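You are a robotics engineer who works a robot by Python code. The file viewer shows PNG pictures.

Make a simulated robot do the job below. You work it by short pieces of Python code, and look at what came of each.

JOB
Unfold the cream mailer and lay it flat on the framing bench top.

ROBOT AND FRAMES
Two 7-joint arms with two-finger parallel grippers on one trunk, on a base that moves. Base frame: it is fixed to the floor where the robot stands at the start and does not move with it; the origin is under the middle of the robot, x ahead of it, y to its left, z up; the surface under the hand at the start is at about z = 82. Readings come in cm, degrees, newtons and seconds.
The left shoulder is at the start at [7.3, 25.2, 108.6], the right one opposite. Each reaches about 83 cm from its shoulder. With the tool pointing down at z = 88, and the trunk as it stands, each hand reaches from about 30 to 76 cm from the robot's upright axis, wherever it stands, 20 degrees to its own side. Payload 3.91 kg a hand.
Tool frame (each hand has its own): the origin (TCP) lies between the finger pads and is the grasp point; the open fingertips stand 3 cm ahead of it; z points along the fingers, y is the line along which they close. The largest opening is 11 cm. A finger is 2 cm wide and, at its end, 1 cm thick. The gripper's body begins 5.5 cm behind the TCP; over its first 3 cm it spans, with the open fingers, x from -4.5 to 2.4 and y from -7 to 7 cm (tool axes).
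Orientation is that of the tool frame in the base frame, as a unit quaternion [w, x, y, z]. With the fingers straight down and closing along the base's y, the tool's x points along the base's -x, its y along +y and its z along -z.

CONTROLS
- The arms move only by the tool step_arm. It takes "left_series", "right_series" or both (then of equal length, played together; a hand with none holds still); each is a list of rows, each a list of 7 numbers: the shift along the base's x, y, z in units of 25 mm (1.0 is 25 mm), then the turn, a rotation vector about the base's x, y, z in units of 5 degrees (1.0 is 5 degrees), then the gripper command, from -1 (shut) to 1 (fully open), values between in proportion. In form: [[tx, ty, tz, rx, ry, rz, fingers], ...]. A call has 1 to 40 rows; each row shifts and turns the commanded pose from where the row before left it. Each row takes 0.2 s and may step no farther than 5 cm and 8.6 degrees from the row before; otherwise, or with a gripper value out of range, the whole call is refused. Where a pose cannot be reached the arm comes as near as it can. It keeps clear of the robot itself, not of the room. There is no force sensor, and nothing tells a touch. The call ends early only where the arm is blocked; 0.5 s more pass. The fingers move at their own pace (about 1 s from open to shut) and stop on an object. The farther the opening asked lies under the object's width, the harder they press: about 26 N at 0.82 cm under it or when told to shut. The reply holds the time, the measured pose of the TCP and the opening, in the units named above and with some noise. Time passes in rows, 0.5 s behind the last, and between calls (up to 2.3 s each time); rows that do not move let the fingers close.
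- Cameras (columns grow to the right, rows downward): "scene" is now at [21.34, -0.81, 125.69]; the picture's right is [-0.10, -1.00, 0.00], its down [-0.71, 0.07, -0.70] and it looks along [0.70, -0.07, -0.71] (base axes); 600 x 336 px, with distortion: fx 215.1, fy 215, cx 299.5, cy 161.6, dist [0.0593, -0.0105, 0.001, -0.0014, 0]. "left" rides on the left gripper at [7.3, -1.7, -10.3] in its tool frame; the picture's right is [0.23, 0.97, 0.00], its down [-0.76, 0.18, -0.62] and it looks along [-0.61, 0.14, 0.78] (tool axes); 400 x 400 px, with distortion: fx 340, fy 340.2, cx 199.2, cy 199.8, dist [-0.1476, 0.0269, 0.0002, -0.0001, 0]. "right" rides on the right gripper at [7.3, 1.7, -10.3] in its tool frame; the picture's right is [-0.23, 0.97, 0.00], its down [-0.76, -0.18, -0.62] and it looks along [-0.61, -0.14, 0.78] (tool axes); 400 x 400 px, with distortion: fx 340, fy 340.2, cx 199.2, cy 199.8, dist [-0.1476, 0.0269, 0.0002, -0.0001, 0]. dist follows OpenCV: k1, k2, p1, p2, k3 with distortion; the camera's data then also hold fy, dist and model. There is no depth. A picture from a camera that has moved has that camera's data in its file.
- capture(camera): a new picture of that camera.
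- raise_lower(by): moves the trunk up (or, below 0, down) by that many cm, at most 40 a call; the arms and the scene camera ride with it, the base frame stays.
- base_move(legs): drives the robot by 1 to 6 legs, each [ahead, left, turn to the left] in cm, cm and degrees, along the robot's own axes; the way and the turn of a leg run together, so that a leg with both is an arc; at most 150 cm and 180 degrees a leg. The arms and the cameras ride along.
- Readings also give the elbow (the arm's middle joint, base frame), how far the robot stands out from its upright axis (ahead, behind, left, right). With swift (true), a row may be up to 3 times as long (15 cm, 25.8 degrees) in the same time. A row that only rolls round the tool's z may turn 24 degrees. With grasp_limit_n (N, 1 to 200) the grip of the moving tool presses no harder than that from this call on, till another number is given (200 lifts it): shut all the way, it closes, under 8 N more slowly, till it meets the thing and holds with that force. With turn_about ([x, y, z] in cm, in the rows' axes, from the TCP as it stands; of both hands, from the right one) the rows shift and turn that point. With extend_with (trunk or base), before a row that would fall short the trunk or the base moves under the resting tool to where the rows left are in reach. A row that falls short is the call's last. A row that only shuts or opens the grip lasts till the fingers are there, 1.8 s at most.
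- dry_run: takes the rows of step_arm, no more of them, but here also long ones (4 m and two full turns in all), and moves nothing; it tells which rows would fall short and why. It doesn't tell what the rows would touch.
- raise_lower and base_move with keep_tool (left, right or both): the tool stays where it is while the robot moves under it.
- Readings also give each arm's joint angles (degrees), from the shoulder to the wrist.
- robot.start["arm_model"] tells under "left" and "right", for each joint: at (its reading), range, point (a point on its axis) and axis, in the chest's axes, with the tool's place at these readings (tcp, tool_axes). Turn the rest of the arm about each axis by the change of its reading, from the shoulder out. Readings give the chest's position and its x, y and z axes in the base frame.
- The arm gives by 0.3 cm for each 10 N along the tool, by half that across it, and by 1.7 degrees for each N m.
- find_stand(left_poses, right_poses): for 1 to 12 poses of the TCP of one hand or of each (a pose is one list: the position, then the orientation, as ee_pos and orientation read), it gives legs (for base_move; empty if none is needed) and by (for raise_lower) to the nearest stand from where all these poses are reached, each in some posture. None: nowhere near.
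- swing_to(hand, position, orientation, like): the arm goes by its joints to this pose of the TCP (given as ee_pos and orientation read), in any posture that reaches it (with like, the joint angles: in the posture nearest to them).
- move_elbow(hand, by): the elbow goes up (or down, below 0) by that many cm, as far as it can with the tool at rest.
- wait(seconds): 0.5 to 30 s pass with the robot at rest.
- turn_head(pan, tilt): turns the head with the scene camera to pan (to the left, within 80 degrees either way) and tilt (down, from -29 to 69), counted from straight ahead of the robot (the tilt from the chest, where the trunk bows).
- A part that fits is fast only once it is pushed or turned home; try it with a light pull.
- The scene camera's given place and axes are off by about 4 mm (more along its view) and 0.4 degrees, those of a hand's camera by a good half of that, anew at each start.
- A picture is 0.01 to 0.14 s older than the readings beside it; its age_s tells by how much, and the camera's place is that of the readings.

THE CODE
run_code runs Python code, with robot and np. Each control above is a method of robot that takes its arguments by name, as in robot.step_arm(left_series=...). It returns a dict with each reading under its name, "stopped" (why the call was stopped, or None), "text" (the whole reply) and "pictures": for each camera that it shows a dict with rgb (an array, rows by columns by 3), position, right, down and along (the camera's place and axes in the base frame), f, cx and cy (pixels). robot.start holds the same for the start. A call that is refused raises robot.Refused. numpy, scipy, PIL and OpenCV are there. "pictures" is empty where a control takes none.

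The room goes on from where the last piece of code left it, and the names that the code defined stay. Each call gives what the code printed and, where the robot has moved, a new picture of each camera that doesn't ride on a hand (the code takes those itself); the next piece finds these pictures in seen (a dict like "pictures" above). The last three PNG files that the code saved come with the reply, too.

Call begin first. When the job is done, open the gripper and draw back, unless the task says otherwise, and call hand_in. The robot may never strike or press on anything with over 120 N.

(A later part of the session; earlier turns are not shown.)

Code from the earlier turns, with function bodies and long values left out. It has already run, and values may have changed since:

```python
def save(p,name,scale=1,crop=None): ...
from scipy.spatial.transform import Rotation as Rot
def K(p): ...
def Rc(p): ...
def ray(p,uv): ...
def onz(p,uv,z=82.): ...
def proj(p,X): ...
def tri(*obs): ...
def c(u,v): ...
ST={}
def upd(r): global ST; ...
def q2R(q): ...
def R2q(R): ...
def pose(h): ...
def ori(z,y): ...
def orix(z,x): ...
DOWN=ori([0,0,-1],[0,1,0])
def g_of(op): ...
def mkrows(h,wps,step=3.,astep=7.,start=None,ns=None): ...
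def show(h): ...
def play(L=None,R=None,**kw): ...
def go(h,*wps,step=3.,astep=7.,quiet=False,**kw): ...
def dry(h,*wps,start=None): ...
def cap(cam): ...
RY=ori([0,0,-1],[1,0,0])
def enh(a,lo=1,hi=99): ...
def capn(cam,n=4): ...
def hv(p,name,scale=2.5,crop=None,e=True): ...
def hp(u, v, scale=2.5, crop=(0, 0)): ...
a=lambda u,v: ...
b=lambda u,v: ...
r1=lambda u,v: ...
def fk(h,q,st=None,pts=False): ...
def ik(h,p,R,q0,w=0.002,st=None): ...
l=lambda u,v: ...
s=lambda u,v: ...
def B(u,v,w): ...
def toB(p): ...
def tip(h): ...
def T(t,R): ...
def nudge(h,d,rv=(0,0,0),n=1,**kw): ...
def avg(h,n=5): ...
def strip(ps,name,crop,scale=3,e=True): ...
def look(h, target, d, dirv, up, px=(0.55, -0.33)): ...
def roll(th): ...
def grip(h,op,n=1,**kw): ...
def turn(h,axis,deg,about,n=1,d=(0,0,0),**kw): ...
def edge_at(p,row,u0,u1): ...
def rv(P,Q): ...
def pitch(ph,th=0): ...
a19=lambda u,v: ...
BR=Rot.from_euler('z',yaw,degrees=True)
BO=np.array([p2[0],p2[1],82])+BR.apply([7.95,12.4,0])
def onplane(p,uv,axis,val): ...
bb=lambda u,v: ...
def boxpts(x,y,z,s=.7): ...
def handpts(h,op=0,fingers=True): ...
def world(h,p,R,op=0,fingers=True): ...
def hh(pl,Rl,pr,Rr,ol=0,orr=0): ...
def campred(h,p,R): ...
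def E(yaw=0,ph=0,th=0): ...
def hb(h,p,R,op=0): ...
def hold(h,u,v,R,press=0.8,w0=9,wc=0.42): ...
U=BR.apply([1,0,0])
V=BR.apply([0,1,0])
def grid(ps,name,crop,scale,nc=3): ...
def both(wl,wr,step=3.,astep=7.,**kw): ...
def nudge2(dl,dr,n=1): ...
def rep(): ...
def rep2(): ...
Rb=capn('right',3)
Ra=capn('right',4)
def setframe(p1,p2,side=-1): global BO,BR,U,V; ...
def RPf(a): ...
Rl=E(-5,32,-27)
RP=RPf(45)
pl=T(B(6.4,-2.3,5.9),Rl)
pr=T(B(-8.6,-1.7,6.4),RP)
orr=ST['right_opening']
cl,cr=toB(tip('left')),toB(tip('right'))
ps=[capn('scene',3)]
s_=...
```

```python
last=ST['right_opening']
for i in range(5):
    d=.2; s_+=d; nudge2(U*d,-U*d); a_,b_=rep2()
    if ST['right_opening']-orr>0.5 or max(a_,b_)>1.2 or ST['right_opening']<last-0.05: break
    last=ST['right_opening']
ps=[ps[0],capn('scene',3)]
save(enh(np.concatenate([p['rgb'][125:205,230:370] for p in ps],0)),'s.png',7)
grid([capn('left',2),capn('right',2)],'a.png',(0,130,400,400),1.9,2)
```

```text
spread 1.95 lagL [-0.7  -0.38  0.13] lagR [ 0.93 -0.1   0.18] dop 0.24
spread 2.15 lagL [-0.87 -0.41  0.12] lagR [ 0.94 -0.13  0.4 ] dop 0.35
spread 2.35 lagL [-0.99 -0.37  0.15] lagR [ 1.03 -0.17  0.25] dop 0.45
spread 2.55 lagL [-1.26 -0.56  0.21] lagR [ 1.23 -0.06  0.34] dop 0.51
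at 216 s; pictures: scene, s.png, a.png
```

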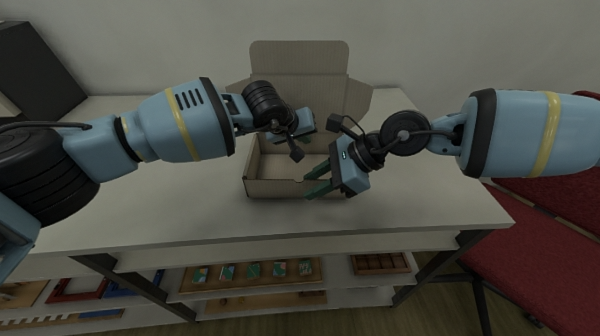

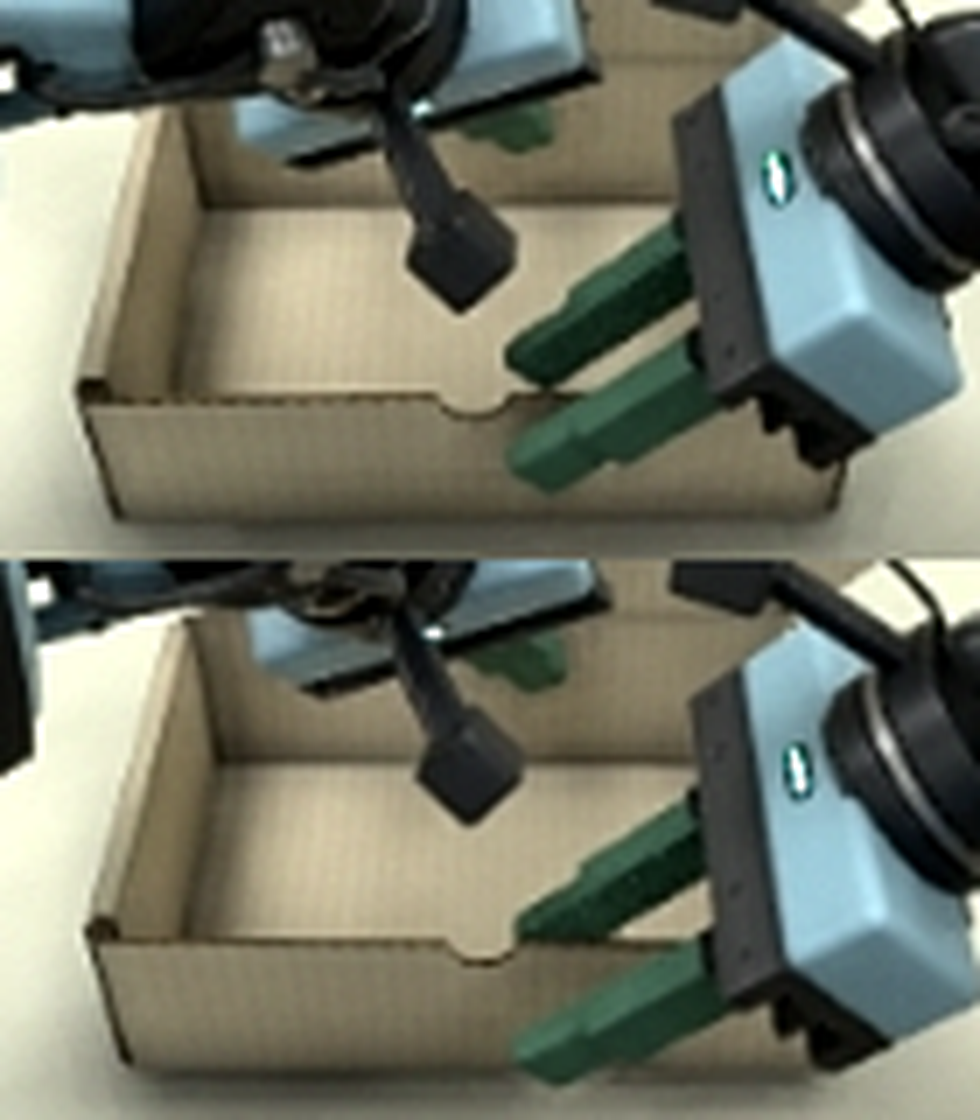

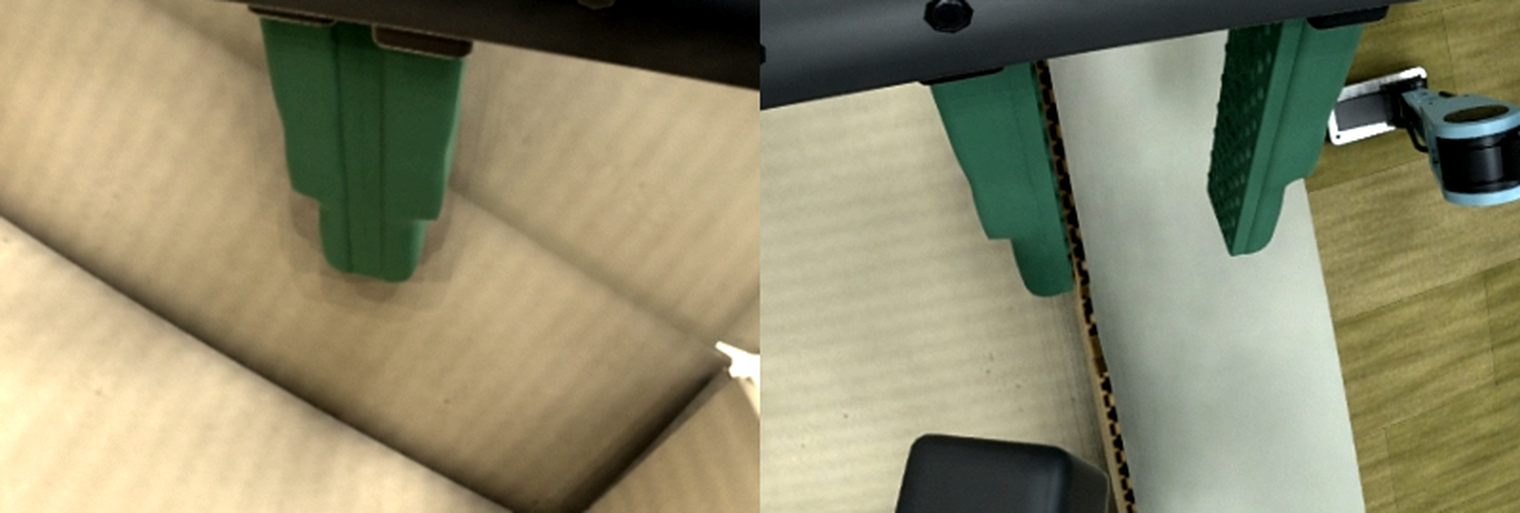

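```python
nudge2(-U*2.4,U*2.4,n=5); s_-=2.4; rep2()
nudge('right',BR.apply([0,-4,5]),n=3)
nudge('left',BR.apply([-3,2,4]),n=2); nudge('left',BR.apply([-3,6,5]),n=3)
Rl=E(0,0,-6); Rr=E(0,0,6)
go('right',([54,-15,101],None,4),(T(B(-3,-12,10),Rr),Rr,4),quiet=True)
go('left',(T(B(-3,12,10),Rl),Rl,4),quiet=True)
Ra=capn('right',3); La=capn('left',3)
grid([La,Ra],'a.png',(60,130,340,400),2.7,2)
print((399-proj(La,[B(-7.95,12.4,7.42),B(0,12.4,7.42)]))*2.7-np.array([60,130])*2.7,(399-proj(Ra,[B(-7.95,-12.4,7.42),B(0,-12.4,7.42)]))*2.7-np.array([60-280,130])*2.7)
```

```text
spread 0.15 lagL [-0.07  0.05  0.17] lagR [-0.24  0.02 -0.02] dop -0.07
[[266.35 663.  ]
 [376.54 264.17]] [[1250.45  665.8 ]
 [1135.82  265.4 ]]
at 227 s; pictures: scene, a.png
```

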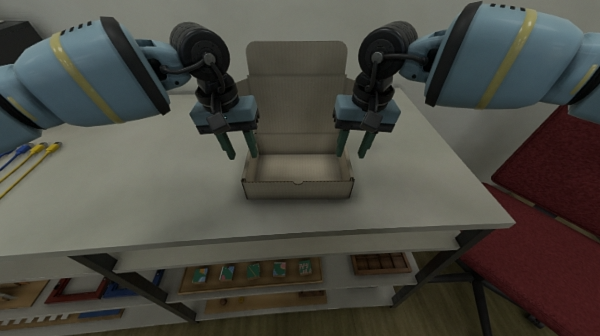

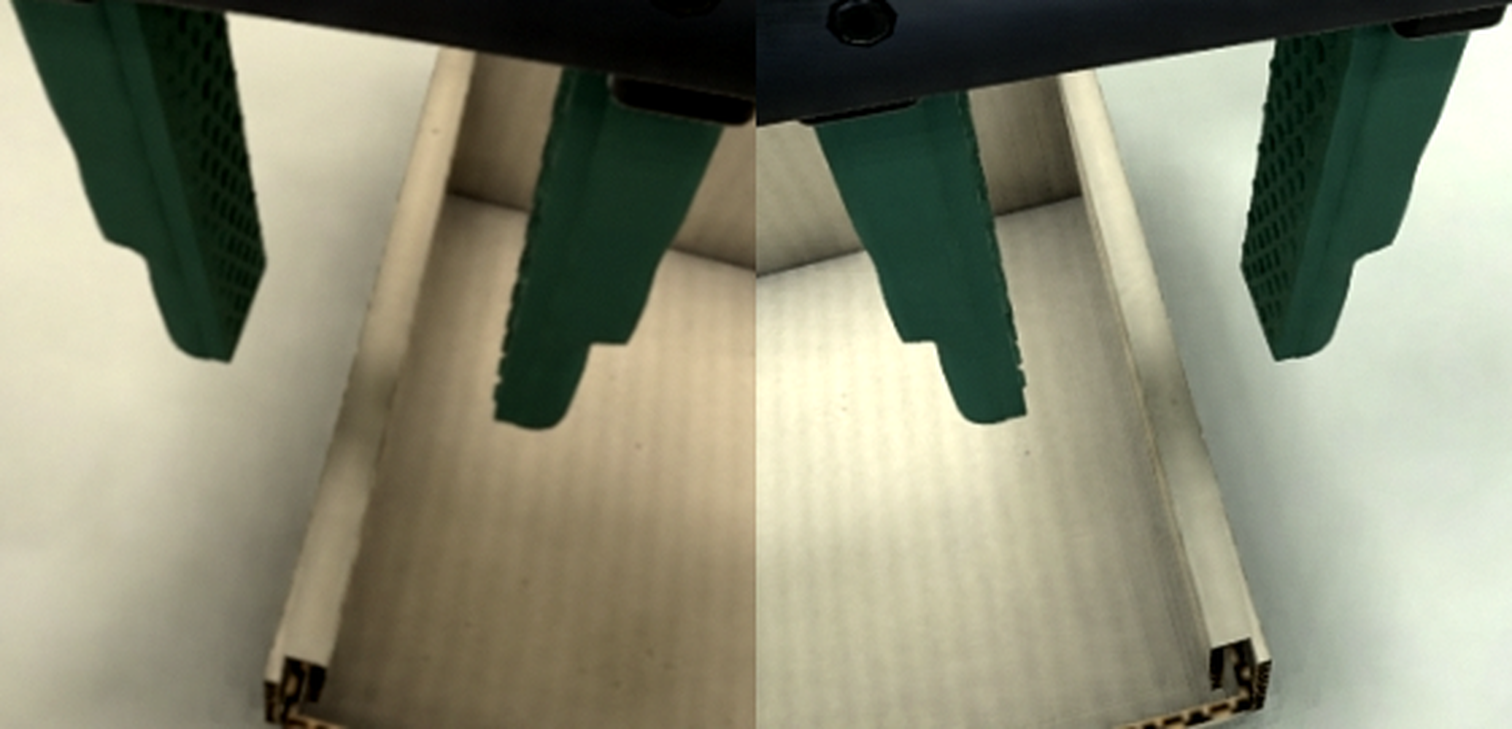

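```python
BO=BO+BR.apply([0,-0.12,0])
both([(T(B(-3.3,10.1,10),Rl),Rl,6),(T(B(-3.3,10.1,6.9),Rl),Rl,6)],[(T(B(-3.3,-10.1,10),Rr),Rr,6),(T(B(-3.3,-10.1,6.9),Rr),Rr,6)],step=1.5)
ol,orr=ST['left_opening'],ST['right_opening']; cl,cr=toB(tip('left')),toB(tip('right')); print(cl,cr); s_=0
ps=[capn('left',3),capn('right',3)]
for i in range(5):
    d=-.6 if i==0 else -.25; s_+=d; nudge2(V*d,-V*d); rep()
    if max(ST['left_opening']-ol,ST['right_opening']-orr)>0.3: break
ps+=[capn('left',3),capn('right',3)]
grid(ps,'a.png',(60,190,340,400),2.7,2)
```

```text
[-3.19 10.01  6.79] [ -3.33 -10.06   6.86]
spread -0.6 lagL [-0.02  0.08  0.18] lagR [ 0.06 -0.02  0.14] dop 0.03 0.07 rot 0.38 0.07
spread -0.85 lagL [-0.08  0.16  0.03] lagR [-0.05 -0.28  0.07] dop 0.11 0.1 rot 0.61 -0.38
spread -1.1 lagL [-0.05  0.36  0.12] lagR [-0.03 -0.47 -0.05] dop 0.21 0.13 rot 0.96 -0.73
spread -1.35 lagL [-0.14  0.53  0.1 ] lagR [ 0.09 -0.7   0.  ] dop 0.24 0.23 rot 1.3 -0.96
spread -1.6 lagL [-0.1   0.8   0.05] lagR [ 0.03 -0.81 -0.01] dop 0.32 0.35 rot 1.3 -1.41
at 231 s; pictures: scene, a.png
```

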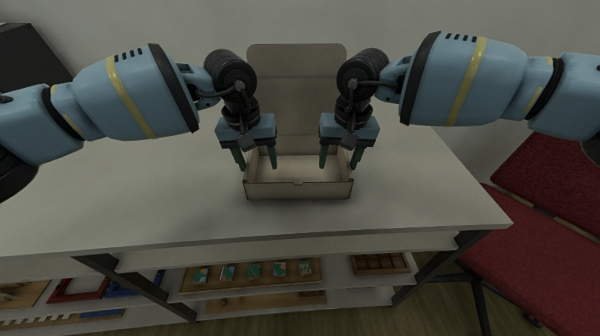

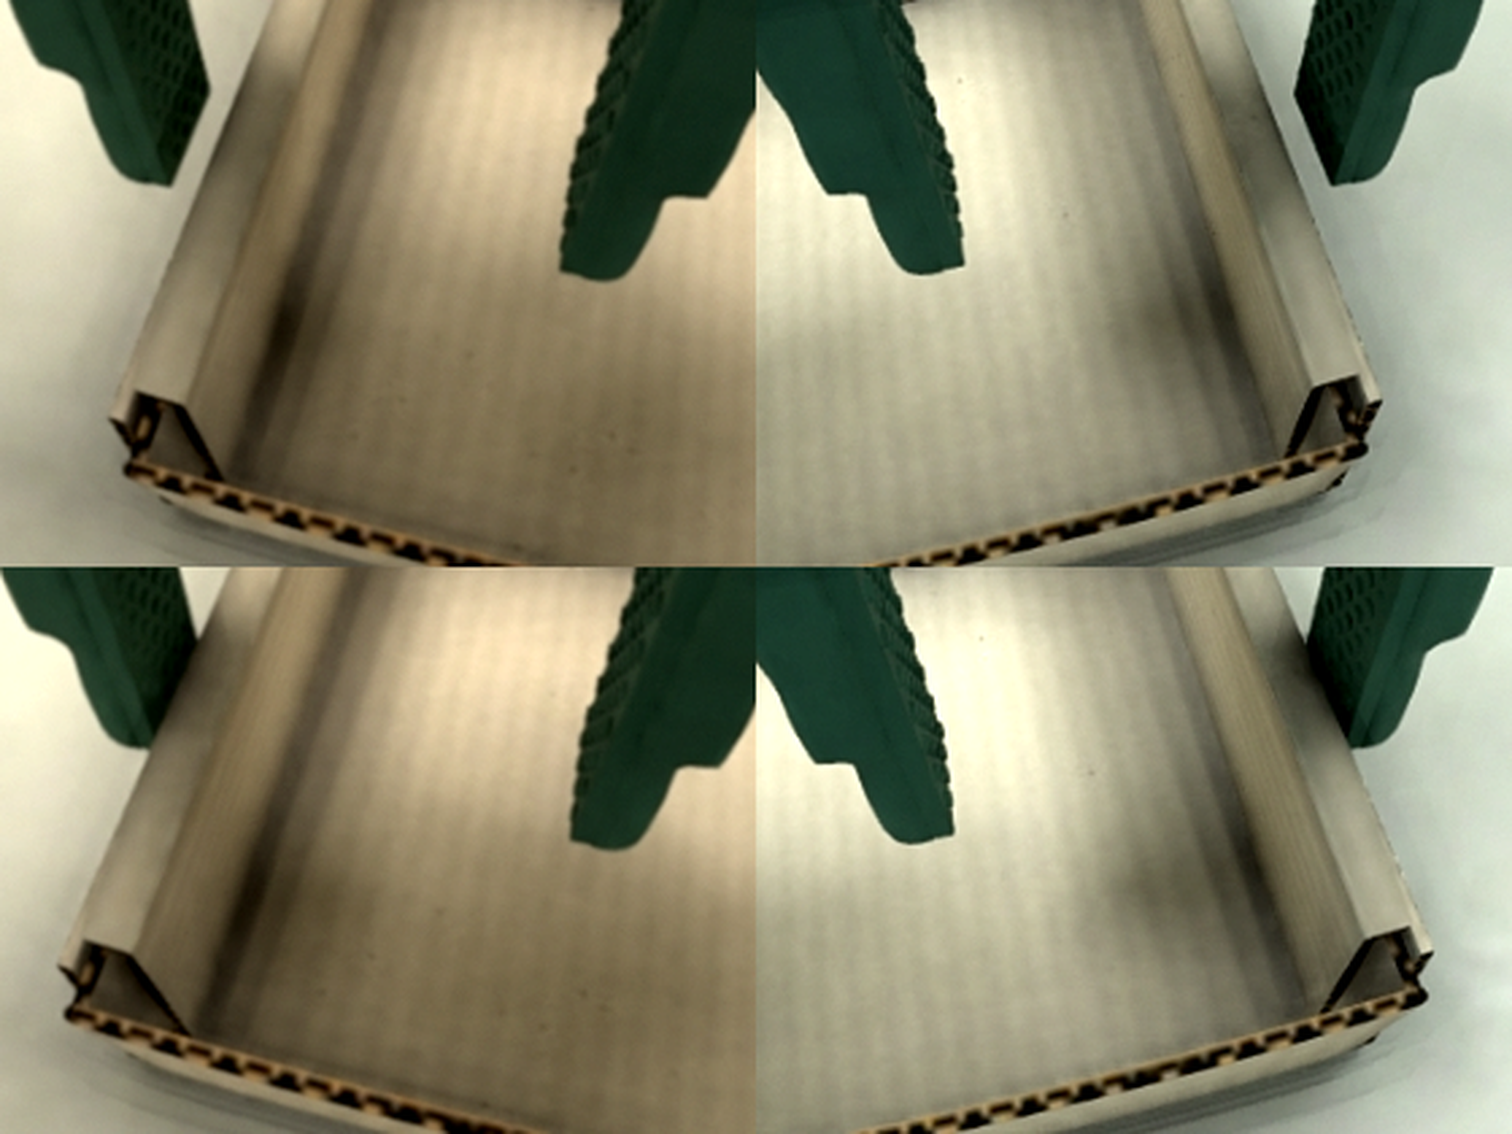

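```python
ps=ps[:2]; last=ST['left_opening']+ST['right_opening']
for i in range(3):
    d=-.22; s_+=d; nudge2(V*d,-V*d); rep()
    if max(ST['left_opening']-ol,ST['right_opening']-orr)>0.55 or ST['left_opening']+ST['right_opening']<last-.03: break
    last=ST['left_opening']+ST['right_opening']
ps+=[capn('left',3),capn('right',3)]
grid(ps,'a.png',(60,190,340,400),2.7,2)
```

```text
spread -1.82 lagL [ 0.06  0.89 -0.03] lagR [ 0.04 -1.04 -0.05] dop 0.39 0.42 rot 1.76 -1.53
spread -2.04 lagL [ 0.09  1.06 -0.05] lagR [ 0.11 -1.13 -0.19] dop 0.47 0.48 rot 1.87 -1.99
spread -2.26 lagL [ 0.14  1.34 -0.1 ] lagR [ 0.04 -1.36 -0.05] dop 0.56 0.57 rot 2.45 -2.1
at 233 s; pictures: scene, a.png
```

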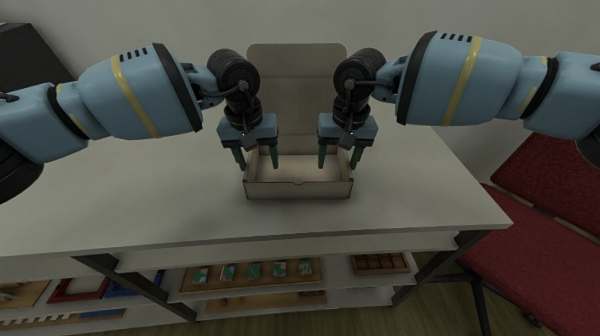

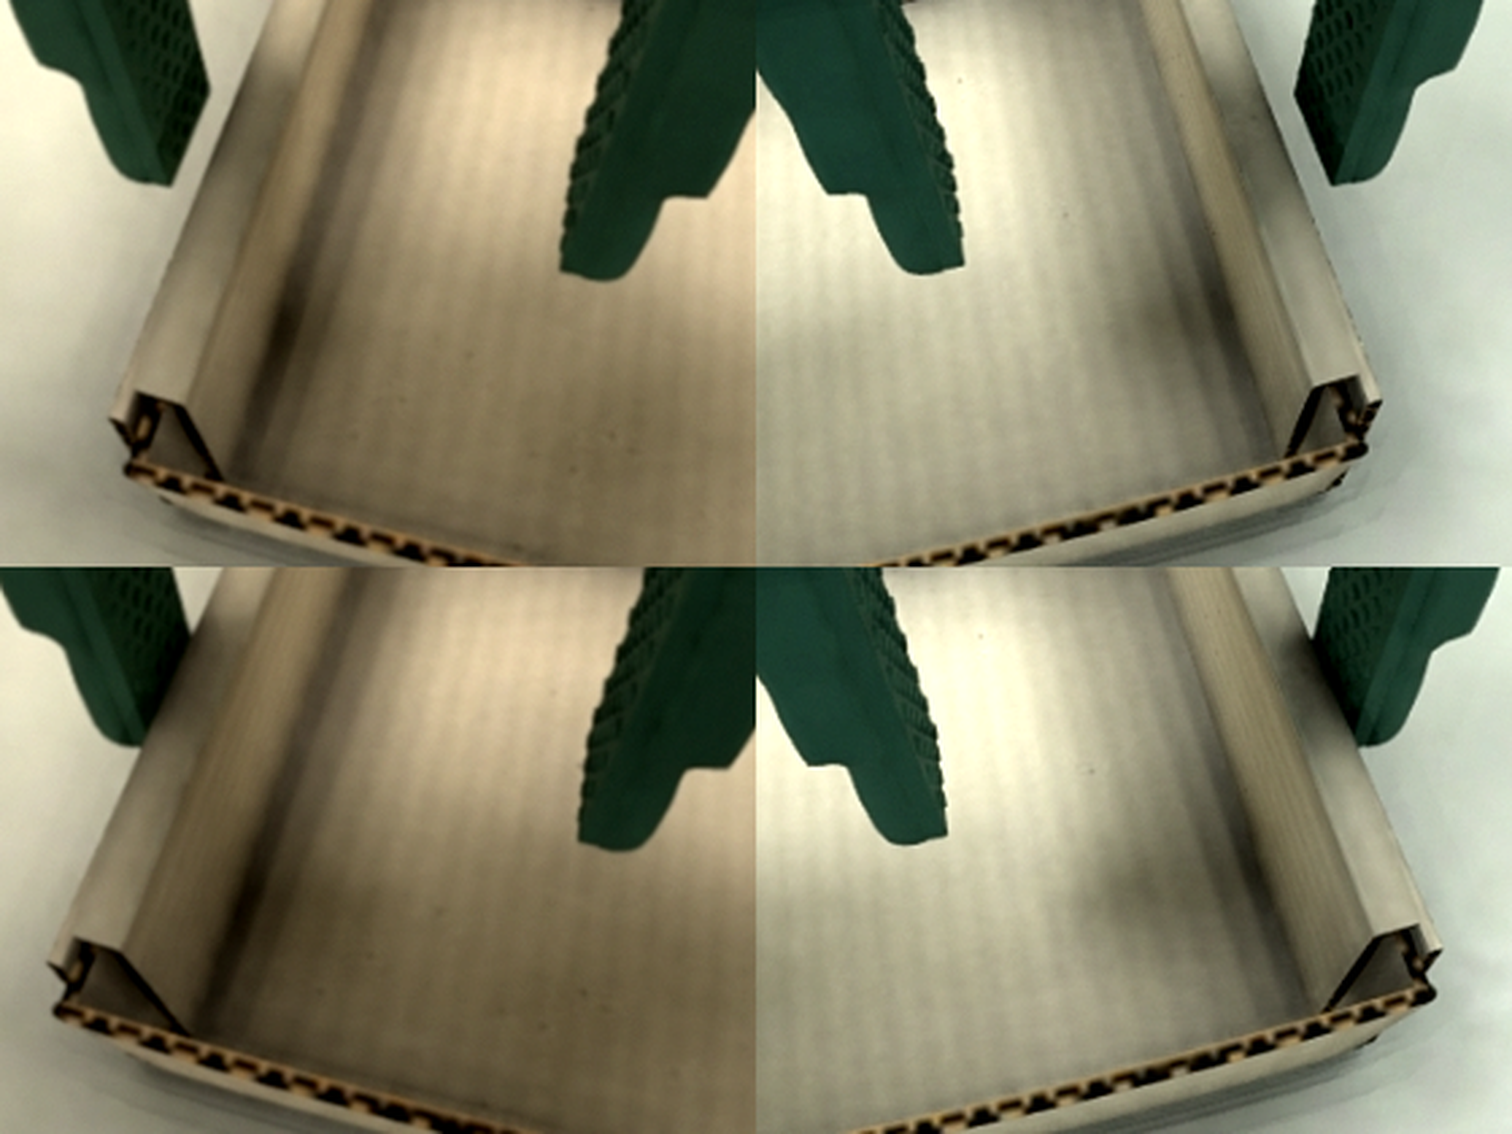

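```python
nudge2(V*2.26,-V*2.26,n=5); s_=0; rep()
Rl=E(0,0,8); Rr=E(0,0,-8)
both([(T(B(-0.5,12.0,9),Rl),Rl,4),(T(B(-0.5,12.6,5),Rl),Rl,4),(T(B(-0.5,12.8,1.6),Rl),Rl,4)],[(T(B(-0.5,-12.0,9),Rr),Rr,4),(T(B(-0.5,-12.6,5),Rr),Rr,4),(T(B(-0.5,-12.8,1.6),Rr),Rr,4)],step=1.5)
ol,orr=ST['left_opening'],ST['right_opening']; cl,cr=toB(tip('left')),toB(tip('right')); print(cl,cr); s_=0
ps=[capn('left',3),capn('right',3)]
grid(ps,'a.png',(60,130,340,400),2.7,2)
```

```text
spread 0 lagL [-0.03 -0.    0.05] lagR [ 0.02 -0.01 -0.09] dop 0.02 0.09 rot 0.04 -0.04
[-0.59 12.87  1.56] [ -0.52 -12.87   1.73]
at 237 s; pictures: scene, a.png
```

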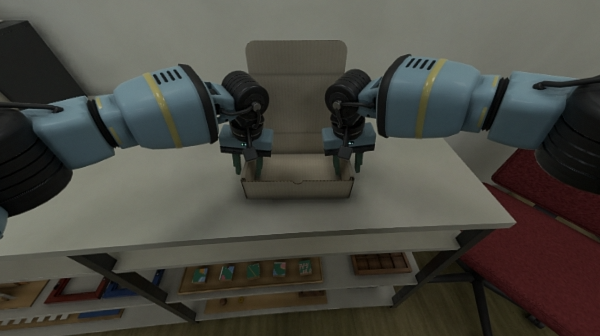

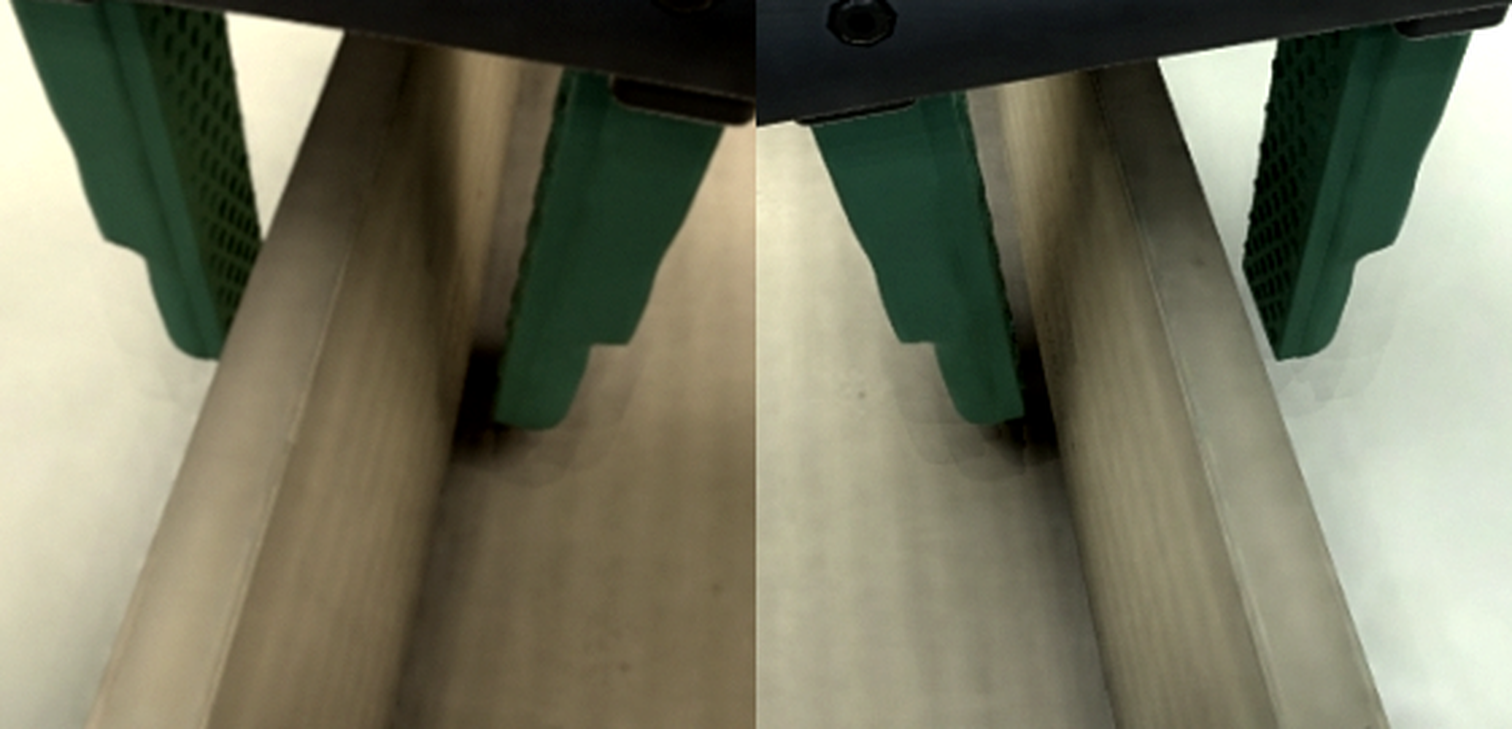

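```python
ps=[capn('right',3)]
for i in range(6):
    d=.55 if i==0 else .2; s_+=d; nudge2(V*d,-V*d); rep(); ps.append(capn('right',3))
    if max(ST['left_opening']-ol,ST['right_opening']-orr)>0.27: break
strip(ps,'a.png',(130,250,210,400),2.7)
grid([capn('left',3),capn('right',3)],'b.png',(60,130,340,400),2.7,2)
```

```text
spread 0.55 lagL [-0.11 -0.04  0.17] lagR [ 0.01 -0.14 -0.05] dop 0.0 0.0 rot 0.15 -0.02
spread 0.75 lagL [0.02 0.01 0.16] lagR [-0.23  0.13  0.05] dop 0.0 0.0 rot 0.02 0.09
spread 0.95 lagL [-0.1  -0.16  0.15] lagR [-0.1  0.2 -0. ] dop 0.04 0.1 rot -0.2 0.2
spread 1.15 lagL [-0.05 -0.42  0.11] lagR [-0.17  0.28  0.03] dop 0.15 0.17 rot -0.43 0.55
spread 1.35 lagL [ 0.03 -0.43  0.13] lagR [-0.12  0.44  0.07] dop 0.18 0.17 rot -0.66 0.78
spread 1.55 lagL [-0.12 -0.63  0.07] lagR [-0.08  0.64  0.09] dop 0.25 0.25 rot -1.0 1.12
at 240 s; pictures: scene, a.png, b.png
```

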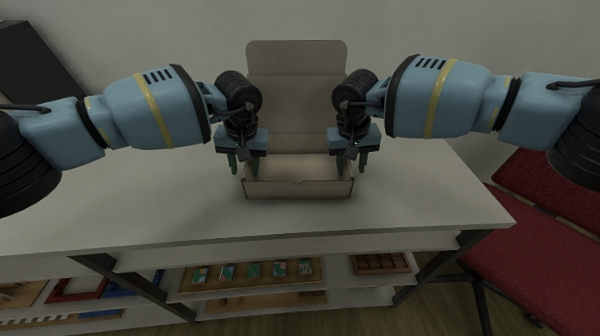

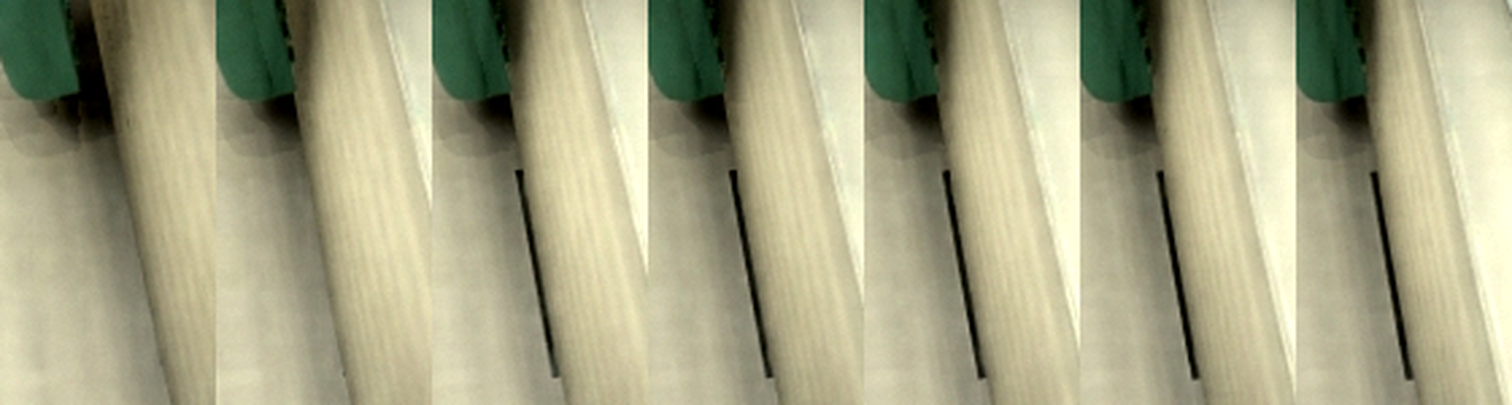

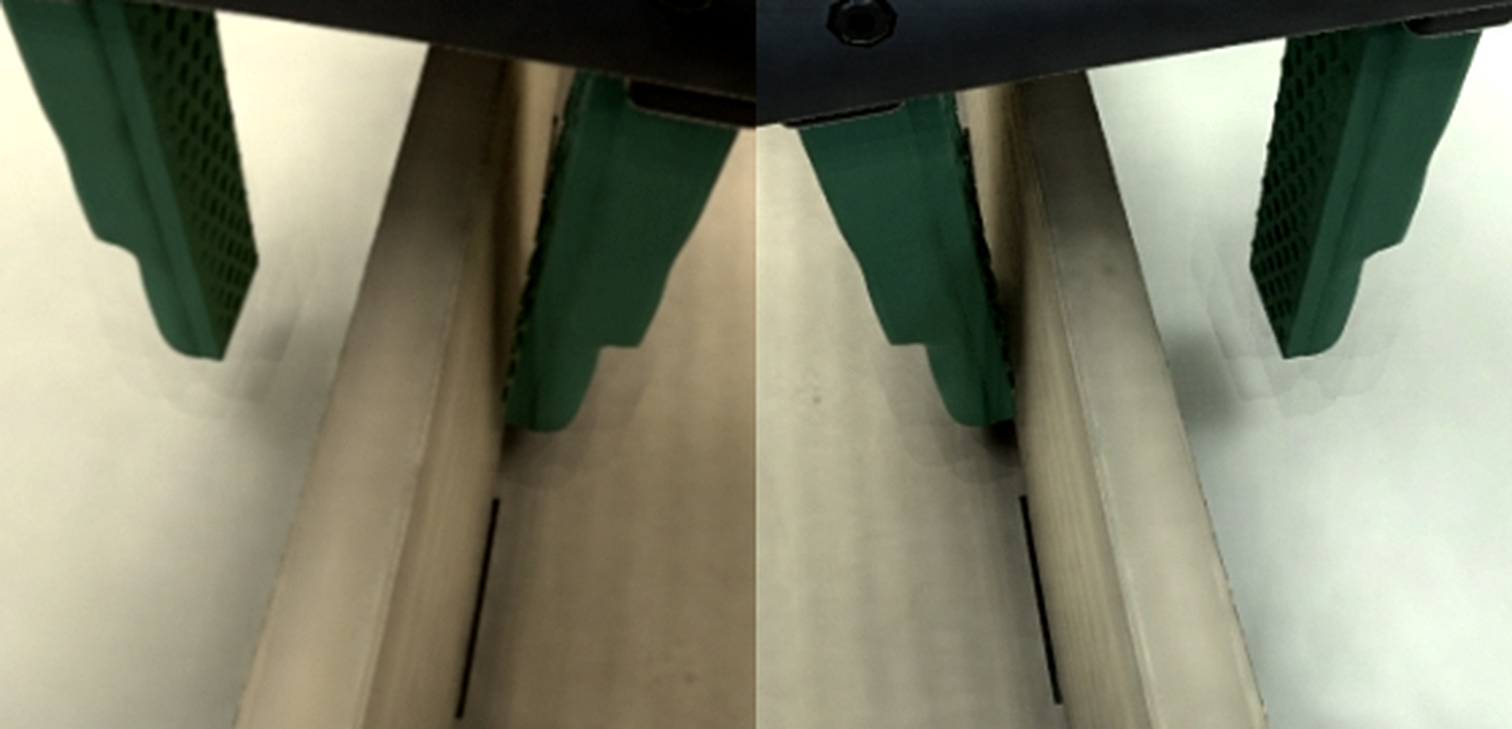

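```python
nudge2(-V*1.55,V*1.55,n=1); s_=0; rep()
grid([capn('left',3),capn('right',3)],'b.png',(60,130,340,400),2.7,2)
nudge2([0,0,9],[0,0,9],n=4)
```

```text
spread 0 lagL [-0.01  0.02  0.05] lagR [-0.15  0.09  0.06] dop 0.0 -0.01 rot -0.09 0.09
at 241 s; pictures: scene, b.png
```

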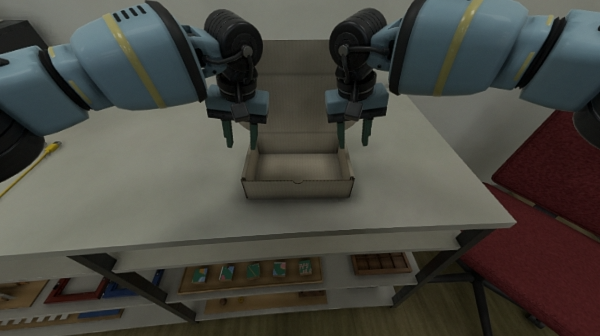

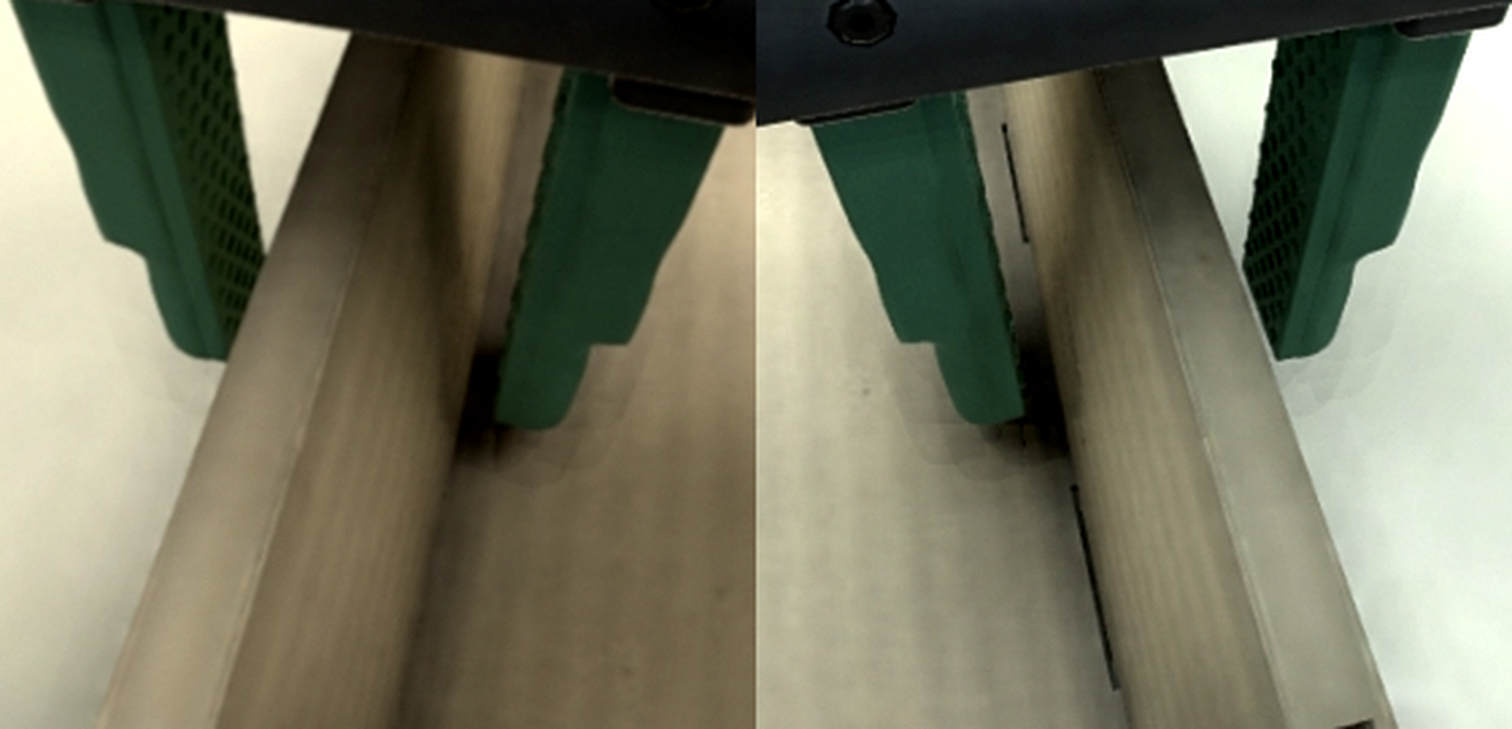

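```python
Rl=E(0,0,15); Rr=E(0,0,-15)
go('left',(T(B(-1,14,11),E(0,0,0)),E(0,0,0),4),quiet=True)
go('right',(T(B(-1,-11.5,9.5),Rr),Rr,7),quiet=True)
Ra=capn('right',4)
go('right',(T(B(-1,-14,11),E()),E(),4),quiet=True)
go('left',(T(B(-1,11.5,9.5),Rl),Rl,7),quiet=True)
La=capn('left',4)
grid([La,Ra],'a.png',(60,130,340,400),2.7,2)
```

```text
at 245 s; pictures: scene, a.png
```

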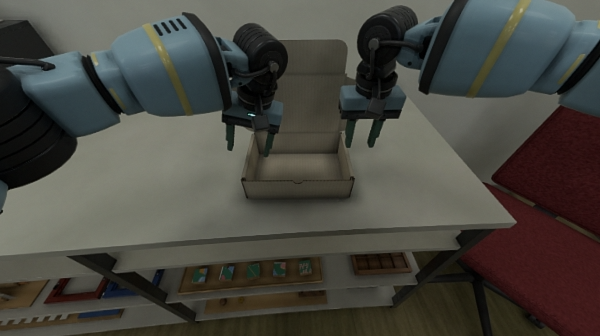

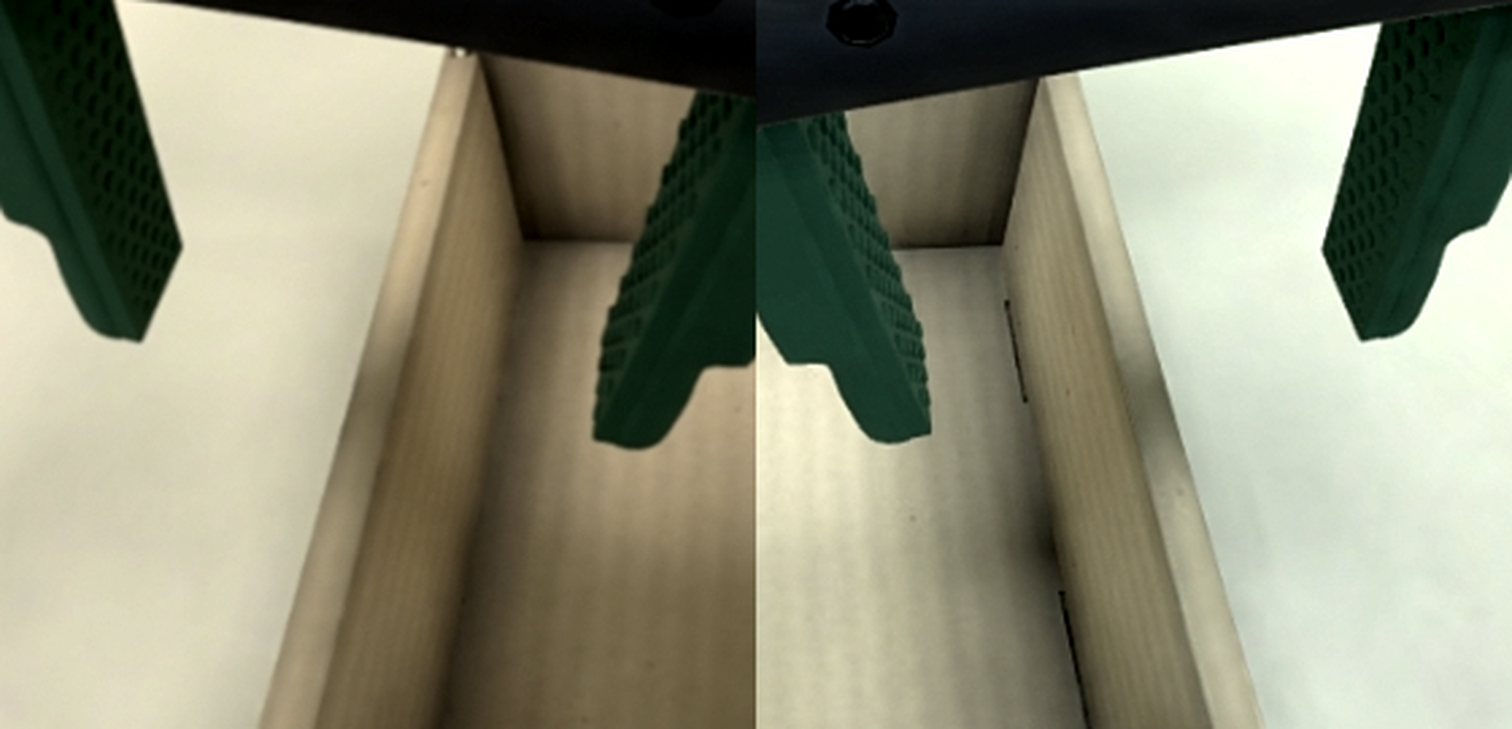

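```python
go('left',(T(B(-4,16,13),E()),E(),4),([54,24,104],DOWN,4),quiet=True)
Rq=BR*ori([0,-0.12,-1],[1,0,0])
go('right',(T(B(-3,-12,12),E()),E(),4),(T(B(-2,-8.5,12),Rq),Rq,5),(T(B(-1.0,-9.3,3.0),Rq),Rq,5),step=2)
Ra=capn('right',10); hv(Ra,'a.png',3,(0,120,400,400))
c0=(399-proj(Ra,B(-4,-11.6,.2))[0]).astype(int); print(c0)
hv(Ra,'b.png',10,(c0[0]-60,c0[1]-35,c0[0]+60,c0[1]+35))
```

```text
right p [59.91 -8.3  87.93] z [-0.   -0.12 -0.99] y [ 1.    0.01 -0.  ] open 5.03 j [130.7, 10.6, -112.6, 69.2, -76.5, 80.3, -35.6] elb [39.96, -28.42, 114.07]
[243 238]
at 252 s; pictures: scene, a.png, b.png
```

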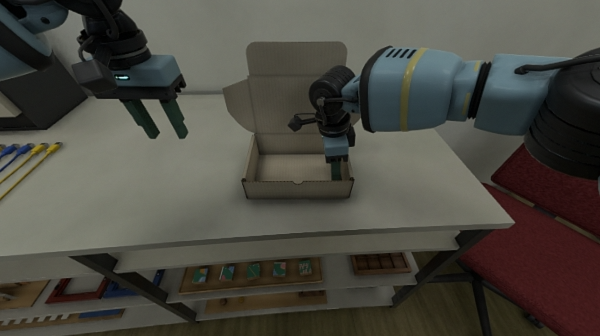

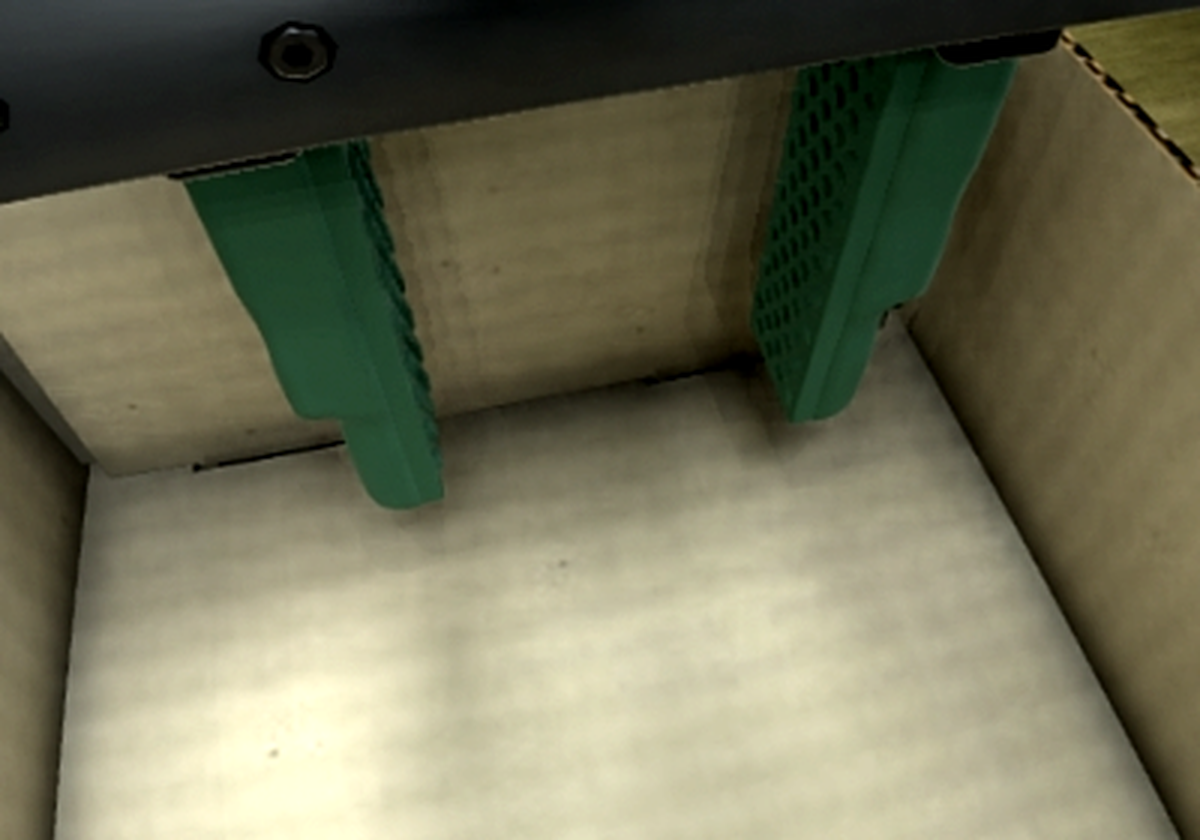

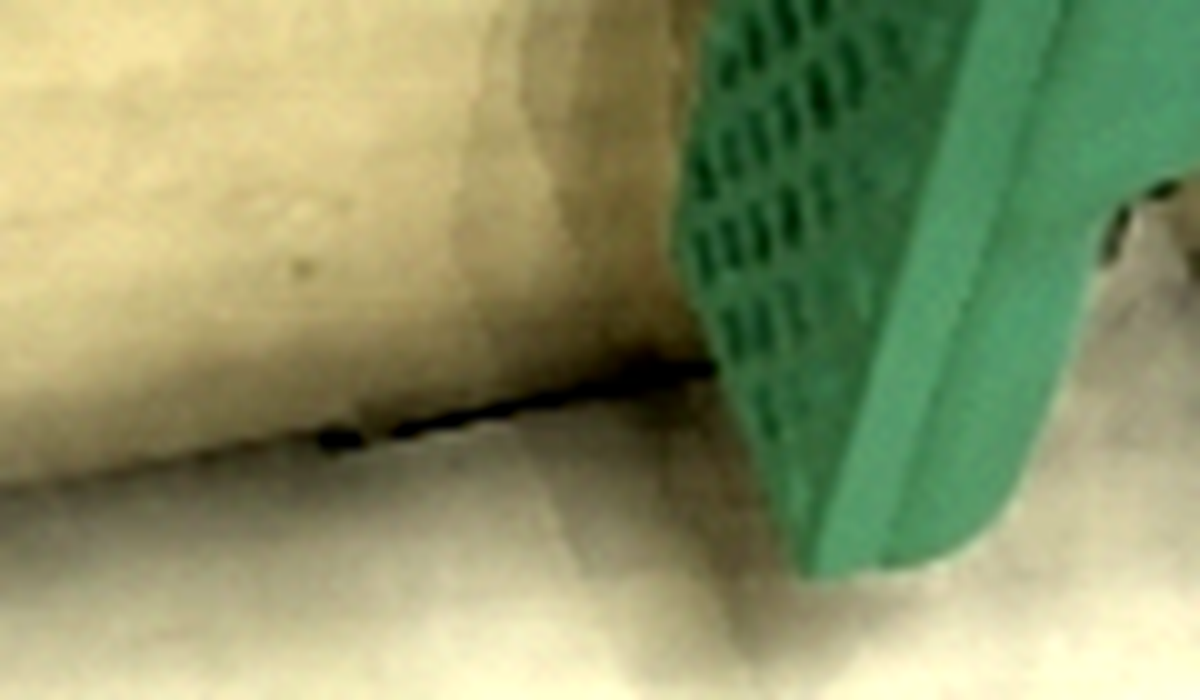

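```python
nudge('right',[0,0,9],n=4)
Rl=E(0,0,8); Rr=E(0,0,3)
go('right',(T(B(-3,-12,12),E()),E(),4),(T(B(-3.0,-12.7,10),Rr),Rr,4),quiet=True)
go('left',(T(B(-3,12,13),Rl),Rl,4),(T(B(-3,12.0,9),Rl),Rl,4),quiet=True)
both([(T(B(-3,12.6,5),Rl),Rl,4),(T(B(-3,12.8,1.3),Rl),Rl,4)],[(T(B(-3,-12.8,7),Rr),Rr,4),(T(B(-3,-12.8,5.4),Rr),Rr,4)],step=1.5)
ol,orr=ST['left_opening'],ST['right_opening']; cl,cr=toB(tip('left')),toB(tip('right')); print(cl,cr); s_=0
ps=[capn('right',3)]
def spread_to(dop,maxs=3.2):
    global s_
    last=-1
    while s_<maxs:
        cur=max(ST['left_opening']-ol,ST['right_opening']-orr)
        if cur>=dop or cur<last-.06: break
        last=cur; d=.7 if s_==0 else .22; s_+=d; nudge2(V*d,-V*d); rep()
def up(d):
    global cr
    nudge('right',[0,0,d]); cr=cr+[0,0,d]; rep()
spread_to(.3); up(.35); up(.35); ps.append(capn('right',3))
spread_to(.5); up(.35); ps.append(capn('right',3))
grid(ps,'a.png',(130,150,290,400),3.1,3)
```

```text
[-2.88 12.79  1.4 ] [ -3.04 -12.78   5.13]
spread 0.7 lagL [-0.01  0.02 -0.01] lagR [0.07 0.04 0.15] dop 0.01 0.0 rot -0.2 0.21
spread 0.92 lagL [-0.08 -0.06 -0.08] lagR [0.09 0.17 0.17] dop 0.11 0.06 rot -0.43 0.32
spread 1.14 lagL [-0.09 -0.15  0.04] lagR [0.06 0.3  0.17] dop 0.16 0.15 rot -0.77 0.55
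spread 1.36 lagL [-0.1  -0.55 -0.06] lagR [0.01 0.47 0.16] dop 0.24 0.17 rot -1.23 0.67
spread 1.58 lagL [-0.17 -0.72  0.11] lagR [0.02 0.68 0.15] dop 0.29 0.24 rot -1.58 0.78
spread 1.8 lagL [-0.15 -0.84  0.31] lagR [0.01 0.84 0.15] dop 0.39 0.28 rot -2.15 0.67
spread 1.8 lagL [-0.15 -0.88  0.32] lagR [-0.13  0.73 -0.14] dop 0.4 0.27 rot -2.04 0.67
spread 1.8 lagL [-0.12 -0.98  0.29] lagR [-0.11  0.77 -0.1 ] dop 0.43 0.3 rot -2.15 0.55
spread 2.02 lagL [-0.08 -1.17  0.32] lagR [-0.09  0.94 -0.09] dop 0.5 0.37 rot -2.61 0.67
spread 2.02 lagL [-0.09 -1.19  0.31] lagR [-0.03  1.   -0.14] dop 0.51 0.37 rot -2.73 0.67
at 265 s; pictures: scene, a.png
```

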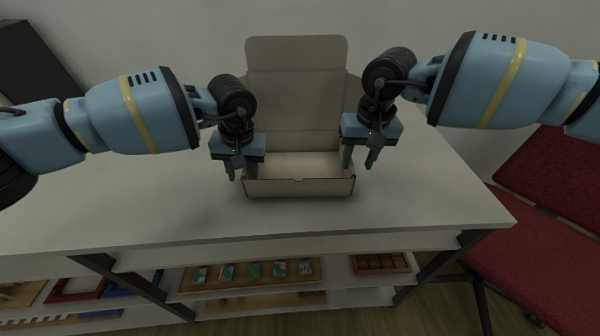

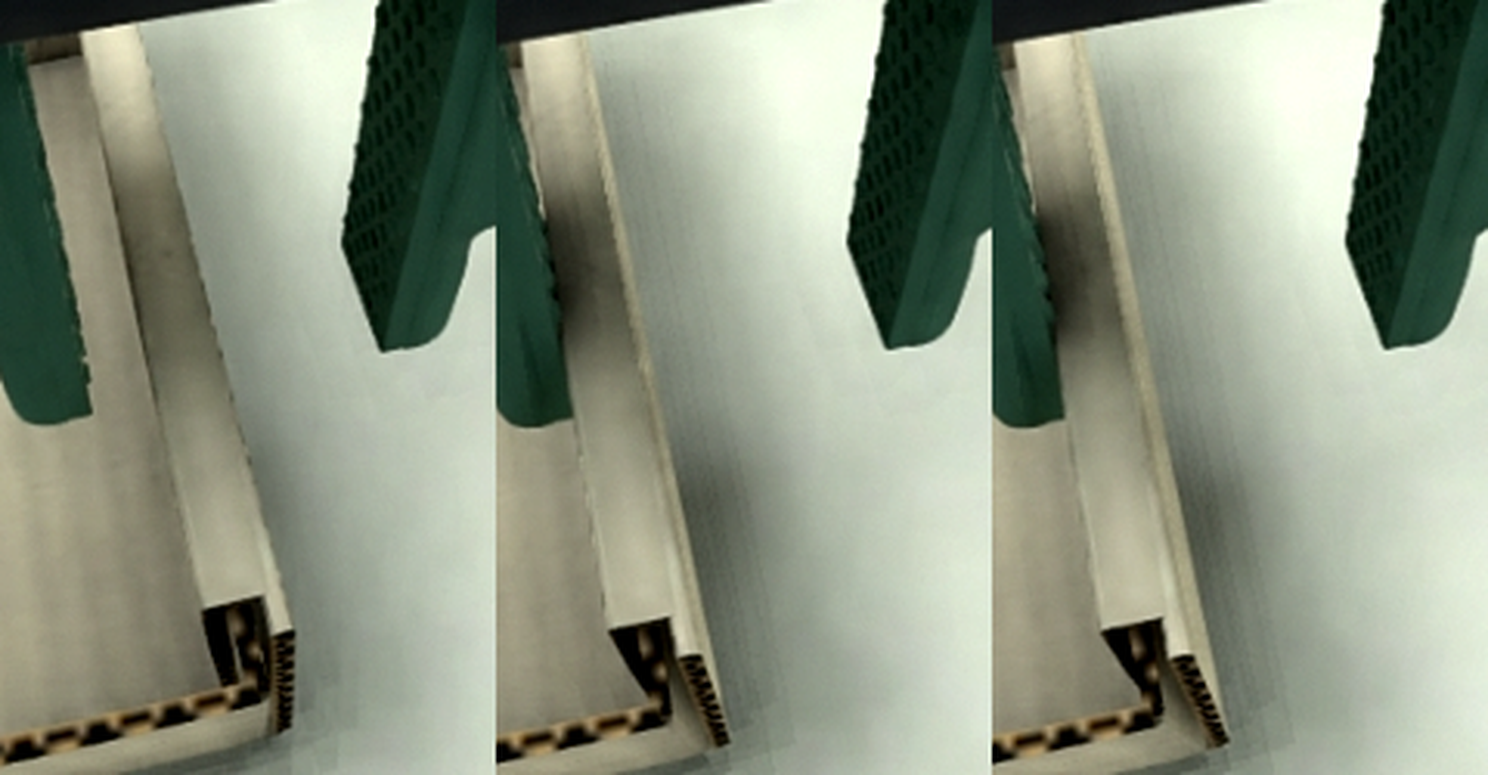

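```python
up(-.3)
spread_to(.74); ps=[ps[0],capn('right',3)]
grid(ps,'a.png',(130,150,290,400),3.1,2)
S4=capn('scene',3); save(enh(S4['rgb'][125:205,230:370]),'s.png',7)
```

```text
spread 2.02 lagL [-0.09 -1.18  0.3 ] lagR [-0.06  1.06 -0.07] dop 0.5 0.37 rot -2.73 0.78
spread 2.24 lagL [-0.26 -1.27  0.28] lagR [-0.19  1.16 -0.27] dop 0.58 0.45 rot -3.07 0.9
spread 2.46 lagL [-0.21 -1.43  0.48] lagR [-0.18  1.39 -0.25] dop 0.63 0.52 rot -3.3 1.13
spread 2.68 lagL [-0.24 -1.57  0.62] lagR [-0.13  1.55 -0.12] dop 0.63 0.59 rot -3.87 1.24
spread 2.9 lagL [-0.15 -1.97  0.64] lagR [-0.24  1.45 -0.18] dop 0.78 0.65 rot -4.1 1.24
at 270 s; pictures: scene, a.png, s.png
```

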